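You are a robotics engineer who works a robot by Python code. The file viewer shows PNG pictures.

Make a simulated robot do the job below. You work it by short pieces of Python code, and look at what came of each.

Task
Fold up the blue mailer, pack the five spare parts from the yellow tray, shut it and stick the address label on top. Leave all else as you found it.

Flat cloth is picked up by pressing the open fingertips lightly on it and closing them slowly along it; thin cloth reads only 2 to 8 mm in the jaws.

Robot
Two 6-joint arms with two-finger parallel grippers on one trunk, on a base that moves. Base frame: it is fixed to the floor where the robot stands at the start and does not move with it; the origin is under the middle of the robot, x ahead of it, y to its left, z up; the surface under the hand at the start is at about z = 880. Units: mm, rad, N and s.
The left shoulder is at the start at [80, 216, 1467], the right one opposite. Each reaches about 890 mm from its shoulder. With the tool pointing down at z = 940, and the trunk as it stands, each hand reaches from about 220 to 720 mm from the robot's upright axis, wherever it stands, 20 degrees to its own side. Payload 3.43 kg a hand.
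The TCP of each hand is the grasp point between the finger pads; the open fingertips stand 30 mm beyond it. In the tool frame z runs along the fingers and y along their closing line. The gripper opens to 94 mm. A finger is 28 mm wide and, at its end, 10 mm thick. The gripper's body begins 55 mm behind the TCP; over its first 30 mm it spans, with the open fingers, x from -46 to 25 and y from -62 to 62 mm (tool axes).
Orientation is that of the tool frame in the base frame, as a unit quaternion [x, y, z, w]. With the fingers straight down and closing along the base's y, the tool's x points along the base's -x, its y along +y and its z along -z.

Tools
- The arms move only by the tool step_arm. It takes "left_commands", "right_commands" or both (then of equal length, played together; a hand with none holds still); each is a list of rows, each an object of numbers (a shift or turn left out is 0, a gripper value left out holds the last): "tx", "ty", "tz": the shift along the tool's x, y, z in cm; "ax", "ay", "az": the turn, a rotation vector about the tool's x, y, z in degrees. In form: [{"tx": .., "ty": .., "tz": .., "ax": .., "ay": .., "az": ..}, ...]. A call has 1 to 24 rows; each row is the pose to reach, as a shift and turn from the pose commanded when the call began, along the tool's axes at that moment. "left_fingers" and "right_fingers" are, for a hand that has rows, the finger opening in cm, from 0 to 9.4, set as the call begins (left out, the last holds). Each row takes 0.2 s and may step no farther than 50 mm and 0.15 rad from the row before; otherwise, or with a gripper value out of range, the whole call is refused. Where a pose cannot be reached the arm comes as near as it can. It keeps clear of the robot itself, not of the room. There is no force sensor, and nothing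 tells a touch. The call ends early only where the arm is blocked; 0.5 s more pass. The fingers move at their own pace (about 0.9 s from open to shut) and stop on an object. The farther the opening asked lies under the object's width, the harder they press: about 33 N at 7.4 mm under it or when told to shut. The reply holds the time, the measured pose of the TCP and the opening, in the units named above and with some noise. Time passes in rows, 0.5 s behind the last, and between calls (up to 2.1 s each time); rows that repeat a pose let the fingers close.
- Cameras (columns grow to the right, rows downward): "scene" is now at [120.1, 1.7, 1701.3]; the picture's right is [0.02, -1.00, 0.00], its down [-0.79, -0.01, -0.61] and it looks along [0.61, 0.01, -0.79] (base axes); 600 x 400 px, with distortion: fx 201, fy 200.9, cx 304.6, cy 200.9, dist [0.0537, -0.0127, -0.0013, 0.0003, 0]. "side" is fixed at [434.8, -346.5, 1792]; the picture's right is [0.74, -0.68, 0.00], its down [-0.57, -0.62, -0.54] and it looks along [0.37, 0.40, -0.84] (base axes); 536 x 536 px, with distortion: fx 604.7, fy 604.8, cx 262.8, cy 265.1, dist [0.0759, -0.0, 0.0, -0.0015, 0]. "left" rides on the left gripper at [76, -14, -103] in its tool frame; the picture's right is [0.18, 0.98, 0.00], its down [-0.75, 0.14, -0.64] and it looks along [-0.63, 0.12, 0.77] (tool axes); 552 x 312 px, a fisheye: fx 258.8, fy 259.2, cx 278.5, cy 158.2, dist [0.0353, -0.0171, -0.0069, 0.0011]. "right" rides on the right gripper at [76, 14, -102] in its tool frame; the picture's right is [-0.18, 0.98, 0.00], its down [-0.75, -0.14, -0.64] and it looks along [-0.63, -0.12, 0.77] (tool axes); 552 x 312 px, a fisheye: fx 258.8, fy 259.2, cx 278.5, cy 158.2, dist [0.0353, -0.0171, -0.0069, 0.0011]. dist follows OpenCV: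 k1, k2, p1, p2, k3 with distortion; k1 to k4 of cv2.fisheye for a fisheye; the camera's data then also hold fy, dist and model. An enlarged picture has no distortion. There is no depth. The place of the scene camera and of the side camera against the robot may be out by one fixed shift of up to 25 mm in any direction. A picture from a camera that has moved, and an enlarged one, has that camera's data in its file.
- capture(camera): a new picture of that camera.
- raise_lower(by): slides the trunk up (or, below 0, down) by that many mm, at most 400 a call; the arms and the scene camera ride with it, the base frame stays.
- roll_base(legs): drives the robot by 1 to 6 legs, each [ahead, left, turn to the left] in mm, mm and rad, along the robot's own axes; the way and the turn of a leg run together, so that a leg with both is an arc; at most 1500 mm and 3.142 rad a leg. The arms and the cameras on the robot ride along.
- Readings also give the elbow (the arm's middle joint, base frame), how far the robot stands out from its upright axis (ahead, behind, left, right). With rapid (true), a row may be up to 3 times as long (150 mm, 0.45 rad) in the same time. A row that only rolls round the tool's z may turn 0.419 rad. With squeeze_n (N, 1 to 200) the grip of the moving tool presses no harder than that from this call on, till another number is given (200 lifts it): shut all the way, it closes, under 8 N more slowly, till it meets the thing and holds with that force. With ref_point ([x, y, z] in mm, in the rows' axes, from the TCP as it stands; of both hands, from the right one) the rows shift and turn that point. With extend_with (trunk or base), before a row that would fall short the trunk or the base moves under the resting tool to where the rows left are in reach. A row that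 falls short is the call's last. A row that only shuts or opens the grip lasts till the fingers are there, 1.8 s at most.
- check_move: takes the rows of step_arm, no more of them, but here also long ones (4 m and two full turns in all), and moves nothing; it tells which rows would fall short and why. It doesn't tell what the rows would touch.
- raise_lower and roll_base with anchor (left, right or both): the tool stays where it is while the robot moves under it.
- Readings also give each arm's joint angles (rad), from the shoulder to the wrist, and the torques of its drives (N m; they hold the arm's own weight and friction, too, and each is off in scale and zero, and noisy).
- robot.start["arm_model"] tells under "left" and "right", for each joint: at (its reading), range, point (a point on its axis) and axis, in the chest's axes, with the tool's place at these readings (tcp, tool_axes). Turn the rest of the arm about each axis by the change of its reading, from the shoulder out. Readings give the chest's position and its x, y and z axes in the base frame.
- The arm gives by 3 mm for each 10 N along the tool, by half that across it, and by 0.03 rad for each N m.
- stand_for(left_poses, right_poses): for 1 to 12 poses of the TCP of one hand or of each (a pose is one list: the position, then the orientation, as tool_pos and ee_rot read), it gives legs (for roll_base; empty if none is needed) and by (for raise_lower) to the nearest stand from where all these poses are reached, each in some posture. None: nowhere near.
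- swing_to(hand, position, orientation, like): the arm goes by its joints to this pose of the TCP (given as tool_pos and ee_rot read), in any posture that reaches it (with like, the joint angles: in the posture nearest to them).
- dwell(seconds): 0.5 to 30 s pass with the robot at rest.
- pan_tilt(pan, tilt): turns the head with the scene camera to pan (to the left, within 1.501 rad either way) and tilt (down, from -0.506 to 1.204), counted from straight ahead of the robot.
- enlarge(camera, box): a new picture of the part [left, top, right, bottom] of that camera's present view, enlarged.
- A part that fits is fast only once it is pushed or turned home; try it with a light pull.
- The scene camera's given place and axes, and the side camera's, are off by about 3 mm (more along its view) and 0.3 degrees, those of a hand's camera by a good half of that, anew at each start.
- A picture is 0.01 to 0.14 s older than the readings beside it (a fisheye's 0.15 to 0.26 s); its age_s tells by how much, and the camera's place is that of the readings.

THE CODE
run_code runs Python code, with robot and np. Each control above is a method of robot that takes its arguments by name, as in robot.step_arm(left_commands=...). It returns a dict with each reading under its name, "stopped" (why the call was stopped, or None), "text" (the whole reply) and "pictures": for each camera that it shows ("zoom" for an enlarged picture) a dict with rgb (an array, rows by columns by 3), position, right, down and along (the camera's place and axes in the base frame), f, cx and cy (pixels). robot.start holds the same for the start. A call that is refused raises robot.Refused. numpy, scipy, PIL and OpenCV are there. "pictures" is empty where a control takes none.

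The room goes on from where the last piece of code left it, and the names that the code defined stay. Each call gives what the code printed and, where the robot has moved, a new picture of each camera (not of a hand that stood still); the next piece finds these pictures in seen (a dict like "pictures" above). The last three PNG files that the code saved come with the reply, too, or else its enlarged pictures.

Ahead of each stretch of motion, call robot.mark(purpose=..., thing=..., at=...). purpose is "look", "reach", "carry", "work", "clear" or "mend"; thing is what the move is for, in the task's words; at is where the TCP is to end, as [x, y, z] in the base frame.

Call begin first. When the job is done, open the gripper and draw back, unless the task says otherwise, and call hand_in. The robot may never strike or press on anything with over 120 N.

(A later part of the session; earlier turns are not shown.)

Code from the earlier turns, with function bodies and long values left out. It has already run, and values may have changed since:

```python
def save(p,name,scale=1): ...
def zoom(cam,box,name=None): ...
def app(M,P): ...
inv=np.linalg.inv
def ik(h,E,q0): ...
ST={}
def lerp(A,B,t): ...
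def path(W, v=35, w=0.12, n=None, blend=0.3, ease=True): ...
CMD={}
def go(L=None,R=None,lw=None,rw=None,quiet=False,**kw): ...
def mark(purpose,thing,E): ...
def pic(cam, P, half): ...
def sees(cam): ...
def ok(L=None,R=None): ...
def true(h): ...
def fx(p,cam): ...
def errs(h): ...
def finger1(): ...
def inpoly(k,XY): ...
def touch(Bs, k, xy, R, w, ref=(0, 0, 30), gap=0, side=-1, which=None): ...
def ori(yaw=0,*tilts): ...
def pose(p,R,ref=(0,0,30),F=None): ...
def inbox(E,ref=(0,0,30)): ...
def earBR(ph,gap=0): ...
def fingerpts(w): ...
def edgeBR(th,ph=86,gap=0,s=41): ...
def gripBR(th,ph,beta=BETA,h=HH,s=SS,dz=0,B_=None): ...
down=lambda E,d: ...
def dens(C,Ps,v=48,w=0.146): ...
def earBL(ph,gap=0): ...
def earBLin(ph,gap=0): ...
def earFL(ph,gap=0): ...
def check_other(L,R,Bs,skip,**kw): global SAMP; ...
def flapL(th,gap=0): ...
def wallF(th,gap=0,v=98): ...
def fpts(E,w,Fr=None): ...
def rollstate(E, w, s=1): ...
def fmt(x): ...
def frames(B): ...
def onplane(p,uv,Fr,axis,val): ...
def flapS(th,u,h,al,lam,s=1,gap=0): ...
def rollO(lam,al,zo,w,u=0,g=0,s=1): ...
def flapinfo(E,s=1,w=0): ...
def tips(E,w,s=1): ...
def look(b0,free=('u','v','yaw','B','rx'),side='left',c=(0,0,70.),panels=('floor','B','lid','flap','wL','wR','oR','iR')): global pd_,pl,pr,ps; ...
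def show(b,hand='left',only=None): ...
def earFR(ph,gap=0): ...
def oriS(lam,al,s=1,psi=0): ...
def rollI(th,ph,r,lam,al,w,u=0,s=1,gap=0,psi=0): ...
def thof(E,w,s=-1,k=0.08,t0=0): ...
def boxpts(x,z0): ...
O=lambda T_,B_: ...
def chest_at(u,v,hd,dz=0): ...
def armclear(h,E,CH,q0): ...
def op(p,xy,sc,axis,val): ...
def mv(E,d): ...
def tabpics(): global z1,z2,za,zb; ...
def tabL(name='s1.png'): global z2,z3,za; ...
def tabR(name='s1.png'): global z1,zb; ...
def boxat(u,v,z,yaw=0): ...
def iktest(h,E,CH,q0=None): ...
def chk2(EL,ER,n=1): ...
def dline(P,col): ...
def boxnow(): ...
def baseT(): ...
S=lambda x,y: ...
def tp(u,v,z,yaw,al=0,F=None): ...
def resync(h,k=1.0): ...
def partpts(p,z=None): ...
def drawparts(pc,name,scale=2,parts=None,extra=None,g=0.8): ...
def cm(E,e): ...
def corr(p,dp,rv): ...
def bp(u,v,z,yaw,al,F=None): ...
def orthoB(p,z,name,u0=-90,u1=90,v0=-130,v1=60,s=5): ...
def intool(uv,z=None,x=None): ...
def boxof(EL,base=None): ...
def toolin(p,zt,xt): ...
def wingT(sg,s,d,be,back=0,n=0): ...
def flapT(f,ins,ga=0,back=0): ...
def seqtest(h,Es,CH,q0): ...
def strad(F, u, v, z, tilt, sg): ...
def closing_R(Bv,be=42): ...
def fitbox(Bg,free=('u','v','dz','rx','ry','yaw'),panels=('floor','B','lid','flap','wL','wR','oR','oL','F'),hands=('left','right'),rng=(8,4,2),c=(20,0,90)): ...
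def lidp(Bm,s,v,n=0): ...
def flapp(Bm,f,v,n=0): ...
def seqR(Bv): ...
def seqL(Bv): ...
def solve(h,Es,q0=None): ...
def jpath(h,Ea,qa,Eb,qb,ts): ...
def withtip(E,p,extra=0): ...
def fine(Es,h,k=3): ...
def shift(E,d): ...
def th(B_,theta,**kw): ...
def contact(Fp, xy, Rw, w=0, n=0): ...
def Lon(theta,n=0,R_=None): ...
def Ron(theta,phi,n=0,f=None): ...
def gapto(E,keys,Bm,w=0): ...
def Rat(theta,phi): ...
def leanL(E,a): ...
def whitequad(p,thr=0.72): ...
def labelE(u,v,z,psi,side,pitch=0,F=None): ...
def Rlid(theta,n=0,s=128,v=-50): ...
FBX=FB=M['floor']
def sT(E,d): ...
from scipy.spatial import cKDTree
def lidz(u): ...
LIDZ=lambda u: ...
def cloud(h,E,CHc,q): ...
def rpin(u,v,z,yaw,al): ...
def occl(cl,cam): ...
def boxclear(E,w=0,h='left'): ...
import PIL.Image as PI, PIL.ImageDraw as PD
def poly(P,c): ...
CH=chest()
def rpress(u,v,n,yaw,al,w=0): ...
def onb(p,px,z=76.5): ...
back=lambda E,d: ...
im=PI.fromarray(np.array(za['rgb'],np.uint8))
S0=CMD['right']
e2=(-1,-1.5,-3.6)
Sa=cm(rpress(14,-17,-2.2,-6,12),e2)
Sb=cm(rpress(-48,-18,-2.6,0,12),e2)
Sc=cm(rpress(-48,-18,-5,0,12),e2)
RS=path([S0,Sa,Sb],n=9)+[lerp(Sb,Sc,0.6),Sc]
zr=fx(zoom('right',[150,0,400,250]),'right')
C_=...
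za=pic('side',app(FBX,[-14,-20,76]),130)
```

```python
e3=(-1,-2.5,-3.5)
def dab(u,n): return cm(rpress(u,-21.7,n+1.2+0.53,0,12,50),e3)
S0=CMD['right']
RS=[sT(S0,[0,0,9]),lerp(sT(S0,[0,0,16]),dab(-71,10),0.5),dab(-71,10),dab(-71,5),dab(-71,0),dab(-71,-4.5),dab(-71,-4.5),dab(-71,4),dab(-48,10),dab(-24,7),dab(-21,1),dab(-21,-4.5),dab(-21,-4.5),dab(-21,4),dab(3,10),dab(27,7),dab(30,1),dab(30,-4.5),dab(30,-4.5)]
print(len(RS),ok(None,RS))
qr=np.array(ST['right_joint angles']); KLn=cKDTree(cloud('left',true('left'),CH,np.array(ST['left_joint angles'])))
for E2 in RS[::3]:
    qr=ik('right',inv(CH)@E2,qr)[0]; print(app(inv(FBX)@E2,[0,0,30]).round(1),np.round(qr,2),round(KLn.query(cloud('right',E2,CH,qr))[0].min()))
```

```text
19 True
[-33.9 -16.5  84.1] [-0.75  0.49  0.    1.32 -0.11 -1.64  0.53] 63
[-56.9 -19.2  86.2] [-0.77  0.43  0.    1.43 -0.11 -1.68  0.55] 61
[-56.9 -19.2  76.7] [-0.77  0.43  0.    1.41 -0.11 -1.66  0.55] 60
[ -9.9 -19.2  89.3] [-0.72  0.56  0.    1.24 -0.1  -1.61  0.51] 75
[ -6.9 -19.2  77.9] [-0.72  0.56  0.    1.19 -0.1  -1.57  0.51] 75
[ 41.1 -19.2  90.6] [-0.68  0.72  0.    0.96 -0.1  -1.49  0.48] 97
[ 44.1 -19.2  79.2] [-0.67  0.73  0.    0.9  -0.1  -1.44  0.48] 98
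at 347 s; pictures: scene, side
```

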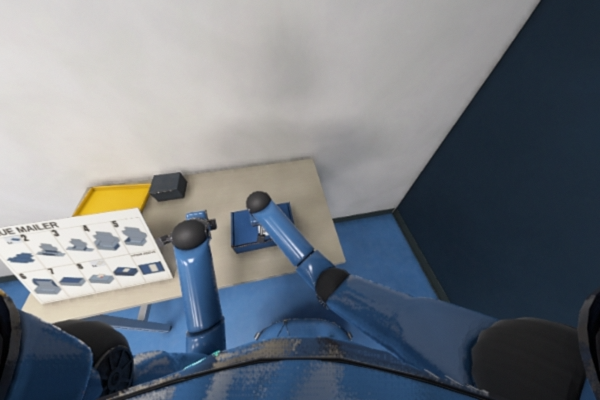

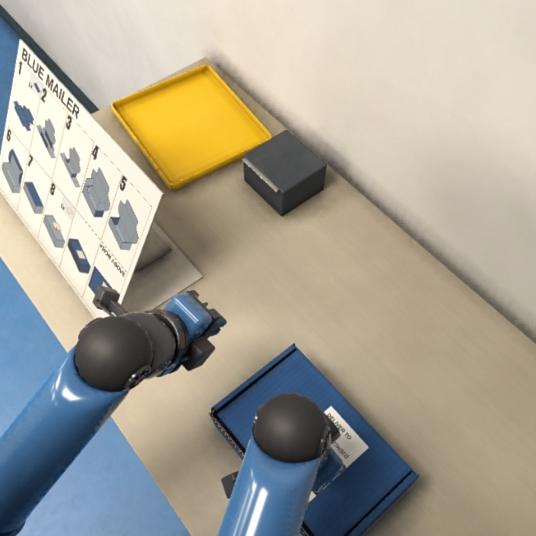

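```python
mark('work','address label',RS[6])
go(None,RS[:6],rw=50)
print(np.round(errs('right'),1)); print(app(inv(FBX)@true('right'),[0,0,30]))
zr=fx(zoom('right',[150,0,400,250]),'right'); save(zr,'rr.png')
```

```text
left tip [ -4.7 125.2 181.4] err [ 0.3  0.2 -3.6] rot err [-0.05  0.56 -0.12] w 3.9 tq [0.45, 4.0, 0.63, 7.74, -0.24, 1.15, -0.32]
right tip [-23.2 -84.9  77.3] err [-2.8 -3.2  0.7] rot err [0.2  0.07 0.48] w 50.1 tq [-1.51, 14.01, 0.13, 3.64, 0.32, -0.3, 0.05]
[[-1.9 -4.1 -0.4]
 [-3.8 -4.  -0.7]
 [-2.8 -3.3  0.7]]
[-59.751 -22.354  77.316]
at 349 s; pictures: scene, right, side, rr.png
```

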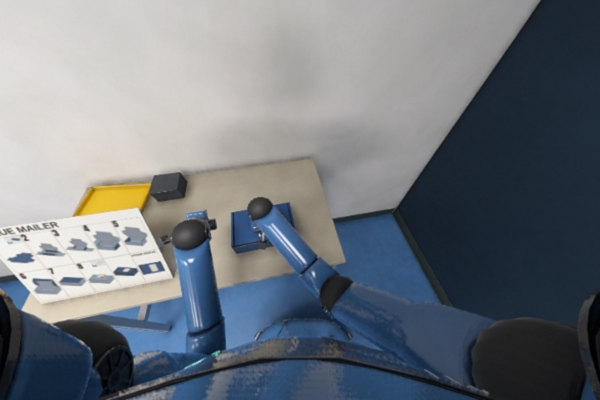

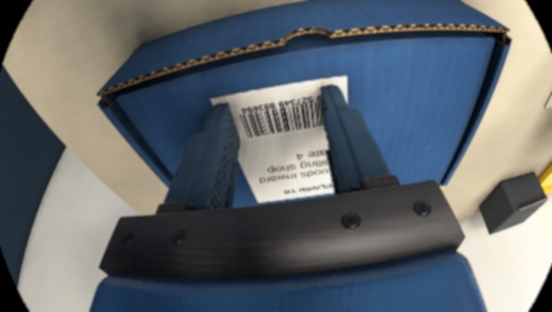

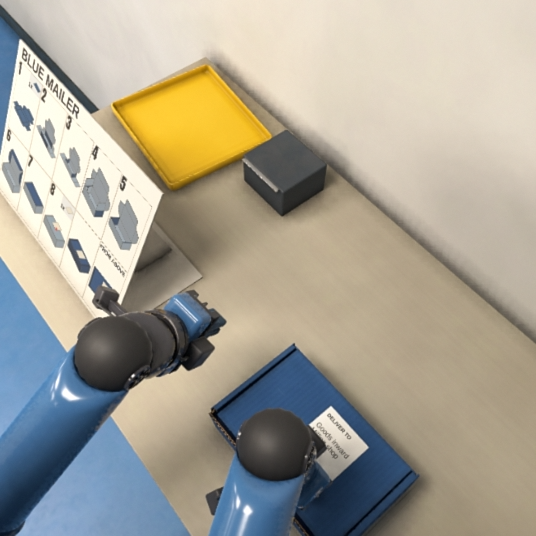

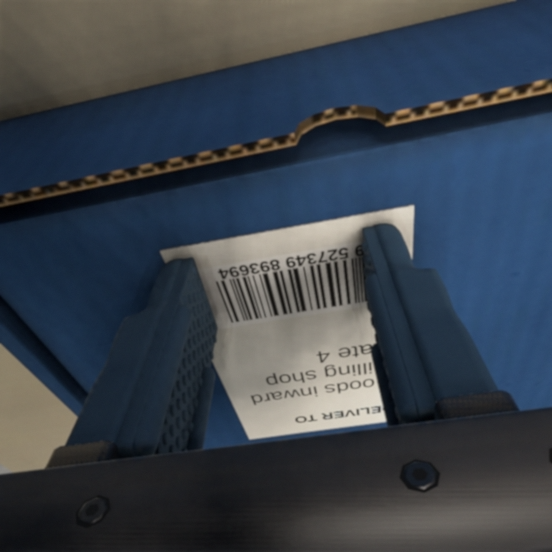

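```python
def dab(u,n): return cm(rpress(u,-20.2,n+1.2+0.53,0,12,50),e3)
RS=[dab(-71,4),dab(-48,10),dab(-24,7),dab(-21,1),dab(-21,-5),dab(-21,-5),dab(-21,4),dab(3,10),dab(27,7),dab(30,1),dab(30,-5)]
mark('work','address label',RS[-1])
go(None,RS)
zr=fx(zoom('right',[150,0,400,250]),'right'); save(zr,'rr.png')
ERp=rpin(-25,-215,215,-8,24)
RS2=path([CMD['right'],sT(CMD['right'],[0,0,35]),rpin(20,-90,170,-3,16),ERp],v=34)
print(len(RS2),ok(None,RS2))
```

```text
left tip [ -3.9 124.4 181.9] err [ 1.1 -0.6 -3.1] rot err [-0.13  0.47 -0.17] w 3.9 tq [-0.04, 3.48, 0.17, 7.15, -0.16, 1.16, -0.29]
right tip [ 77.8 -81.1  79.7] err [-2.7 -1.8  1. ] rot err [0.16 0.12 0.42] w 50.0 tq [-1.01, 17.1, -0.25, 4.82, 0.05, -0.27, 0.04]
9 True
at 351 s; pictures: scene, right, side, rr.png
```

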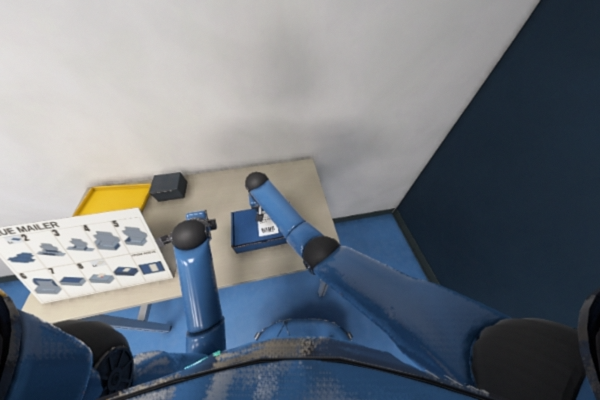

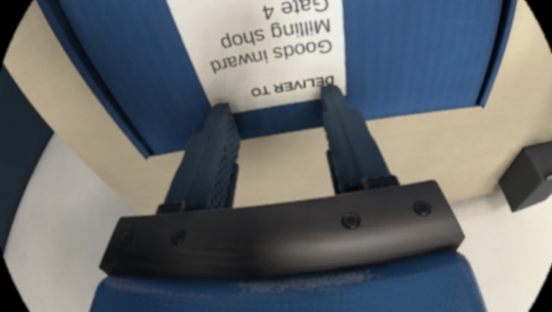

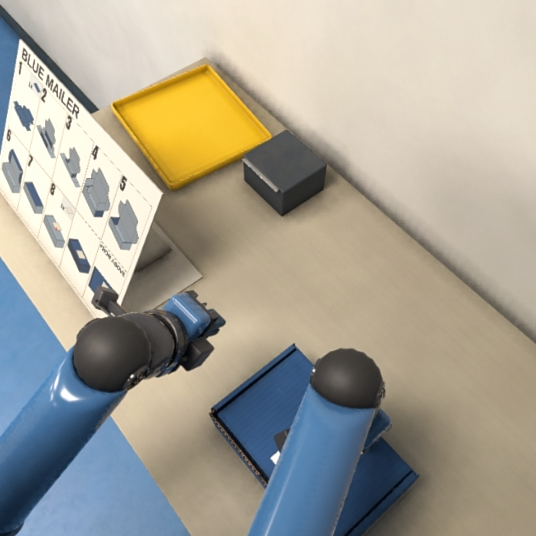

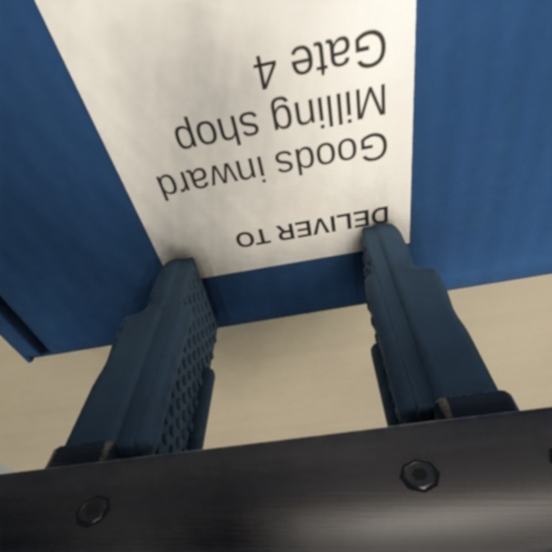

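```python
ERp=rpin(-20,-240,205,-8,26)
RS2=path([CMD['right'],sT(CMD['right'],[0,0,35]),rpin(20,-100,165,-3,16),ERp],v=34)
LH=[CMD['left']]*len(RS2)
print(ok(LH,RS2))
mark('clear','blue mailer',ERp)
go(LH,RS2,lw=70)
za=pic('side',app(FBX,[-14,0,60]),150); save(za,'la.png')
zb=pic('scene',app(FBX,[-14,0,60]),110); save(zb,'lb.png')
```

```text
True
left tip [ -3.6 123.9 182.1] err [ 1.4 -1.1 -2.9] rot err [-0.17  0.58 -0.19] w 70.2 tq [0.25, 3.77, 1.02, 7.68, -0.3, 1.07, -0.21]
right tip [  16.5 -304.7  202.9] err [-1.9 -2.6 -2.1] rot err [0.23 0.28 0.11] w 50.0 tq [-0.12, 15.01, -0.33, 5.21, -0.31, 0.44, 0.02]
at 354 s; pictures: scene, right, left, side, la.png, lb.png
```

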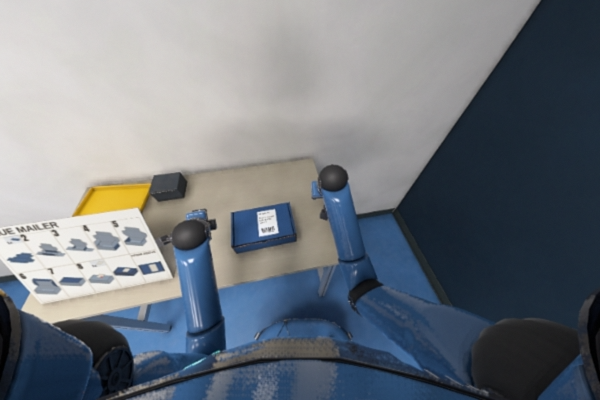

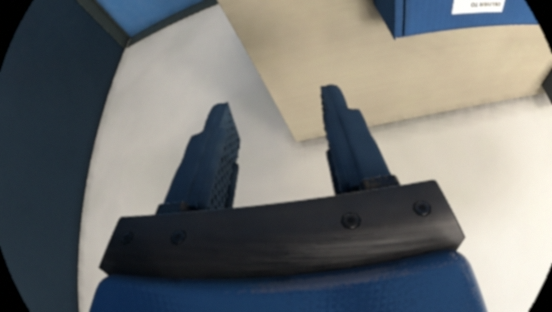

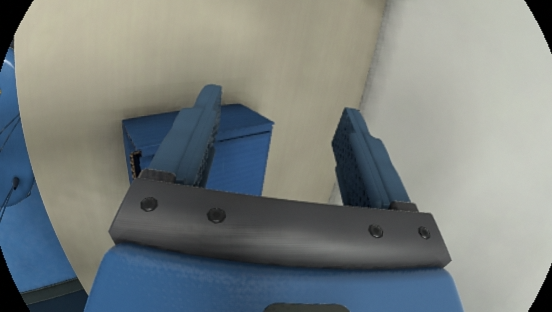

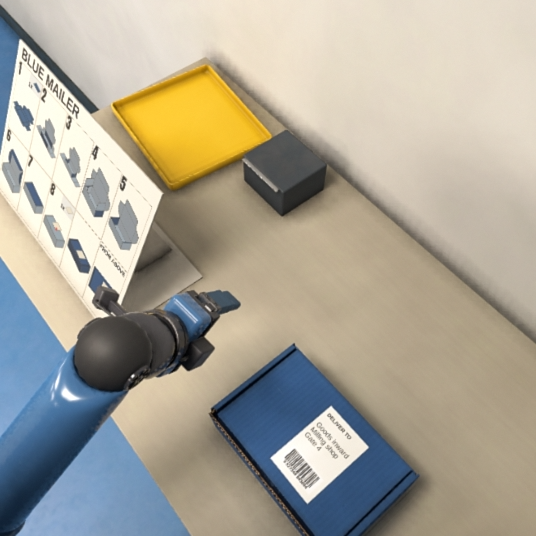

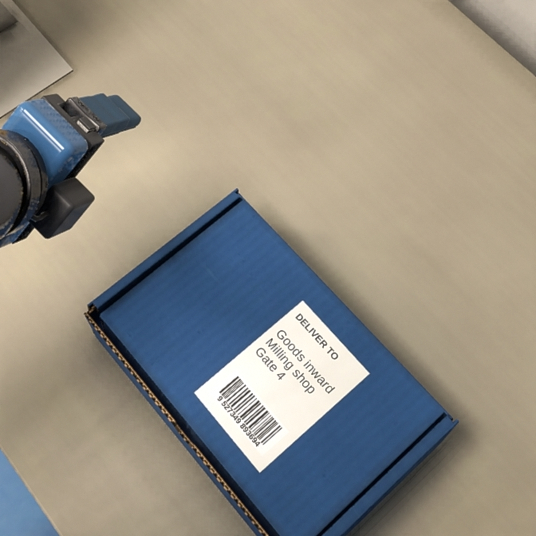

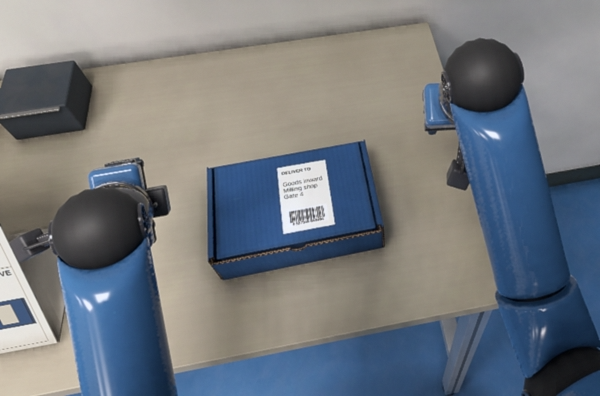

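```python
p0=robot.start['pictures']['side']['rgb']; p1=sees('side')['rgb']
PI.fromarray(np.concatenate([np.array(p0,np.uint8),np.array(p1,np.uint8)],1)).save('cmp.png')
za=pic('side',app(FBX,[-16,-20,76]),75); save(za,'la.png')
zb=pic('scene',app(FBX,[-30,0,60]),55); save(zb,'lb.png')
```

```text
at 354 s; pictures: cmp.png, la.png, lb.png
```

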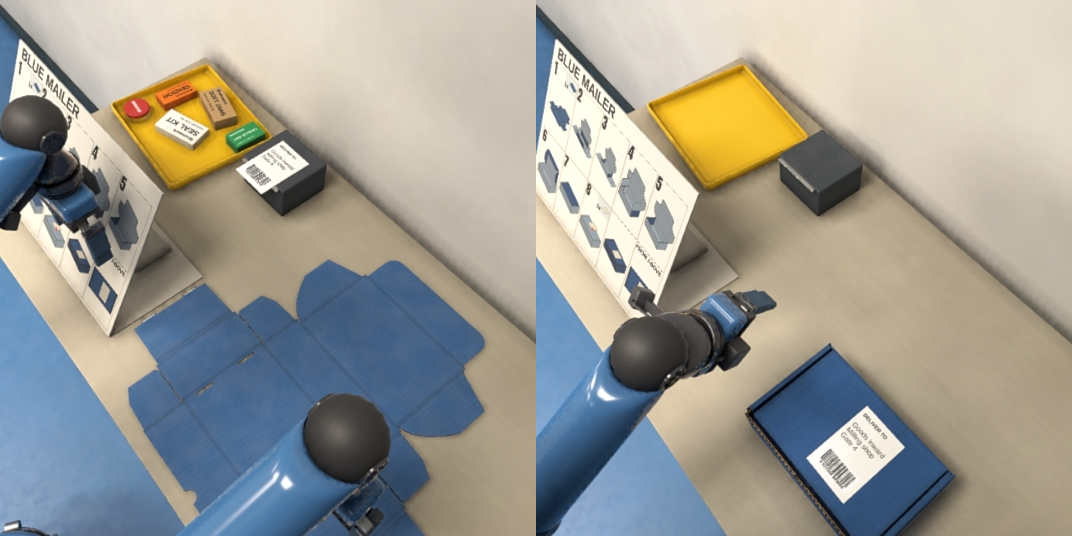

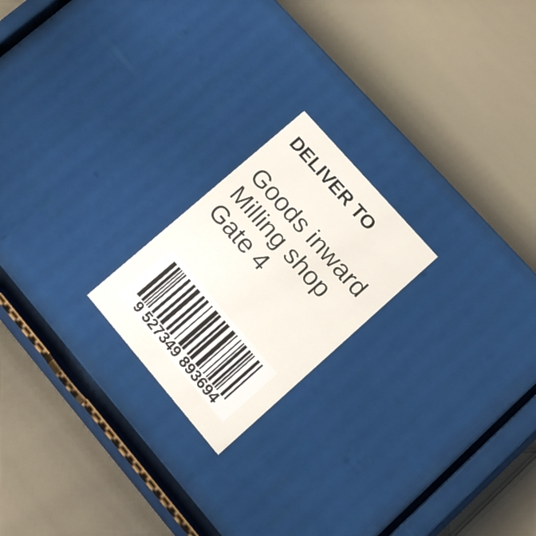

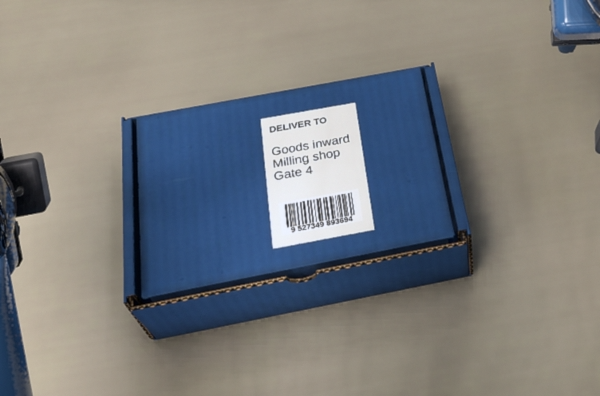

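```python
a=np.array(zb['rgb'],float)
robot.dwell(seconds=3)
zc=pic('scene',app(FBX,[-30,0,60]),55); save(zc,'lb.png')
print(np.abs(np.array(zc['rgb'],float)-a).mean())
```

```text
1.0031018518518517
at 357 s; pictures: scene, side, lb.png
```

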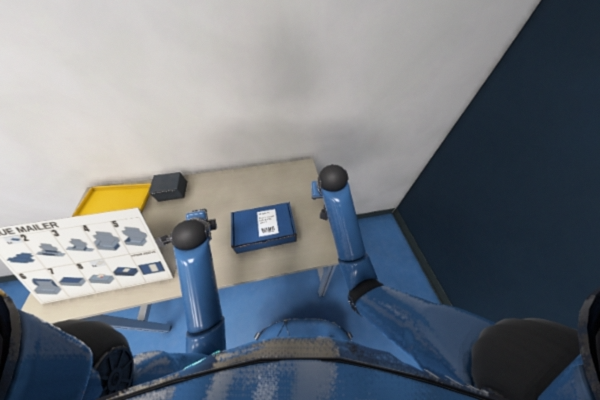

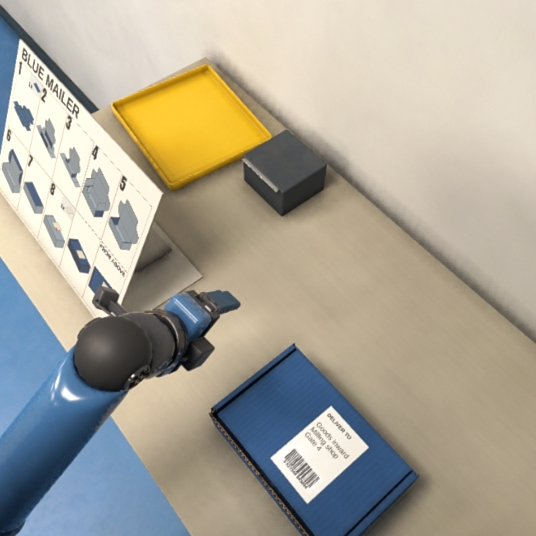

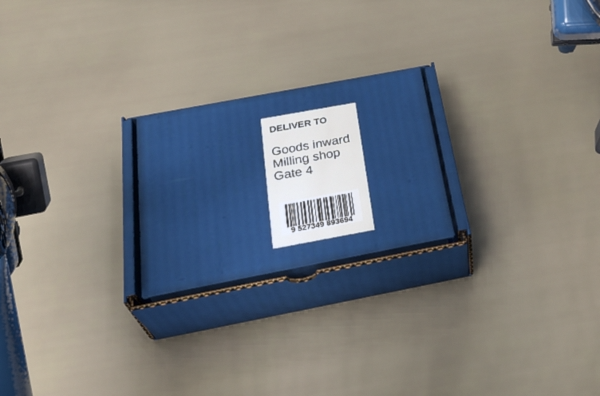

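Request:
hand_in()

```text
Handed in.
```

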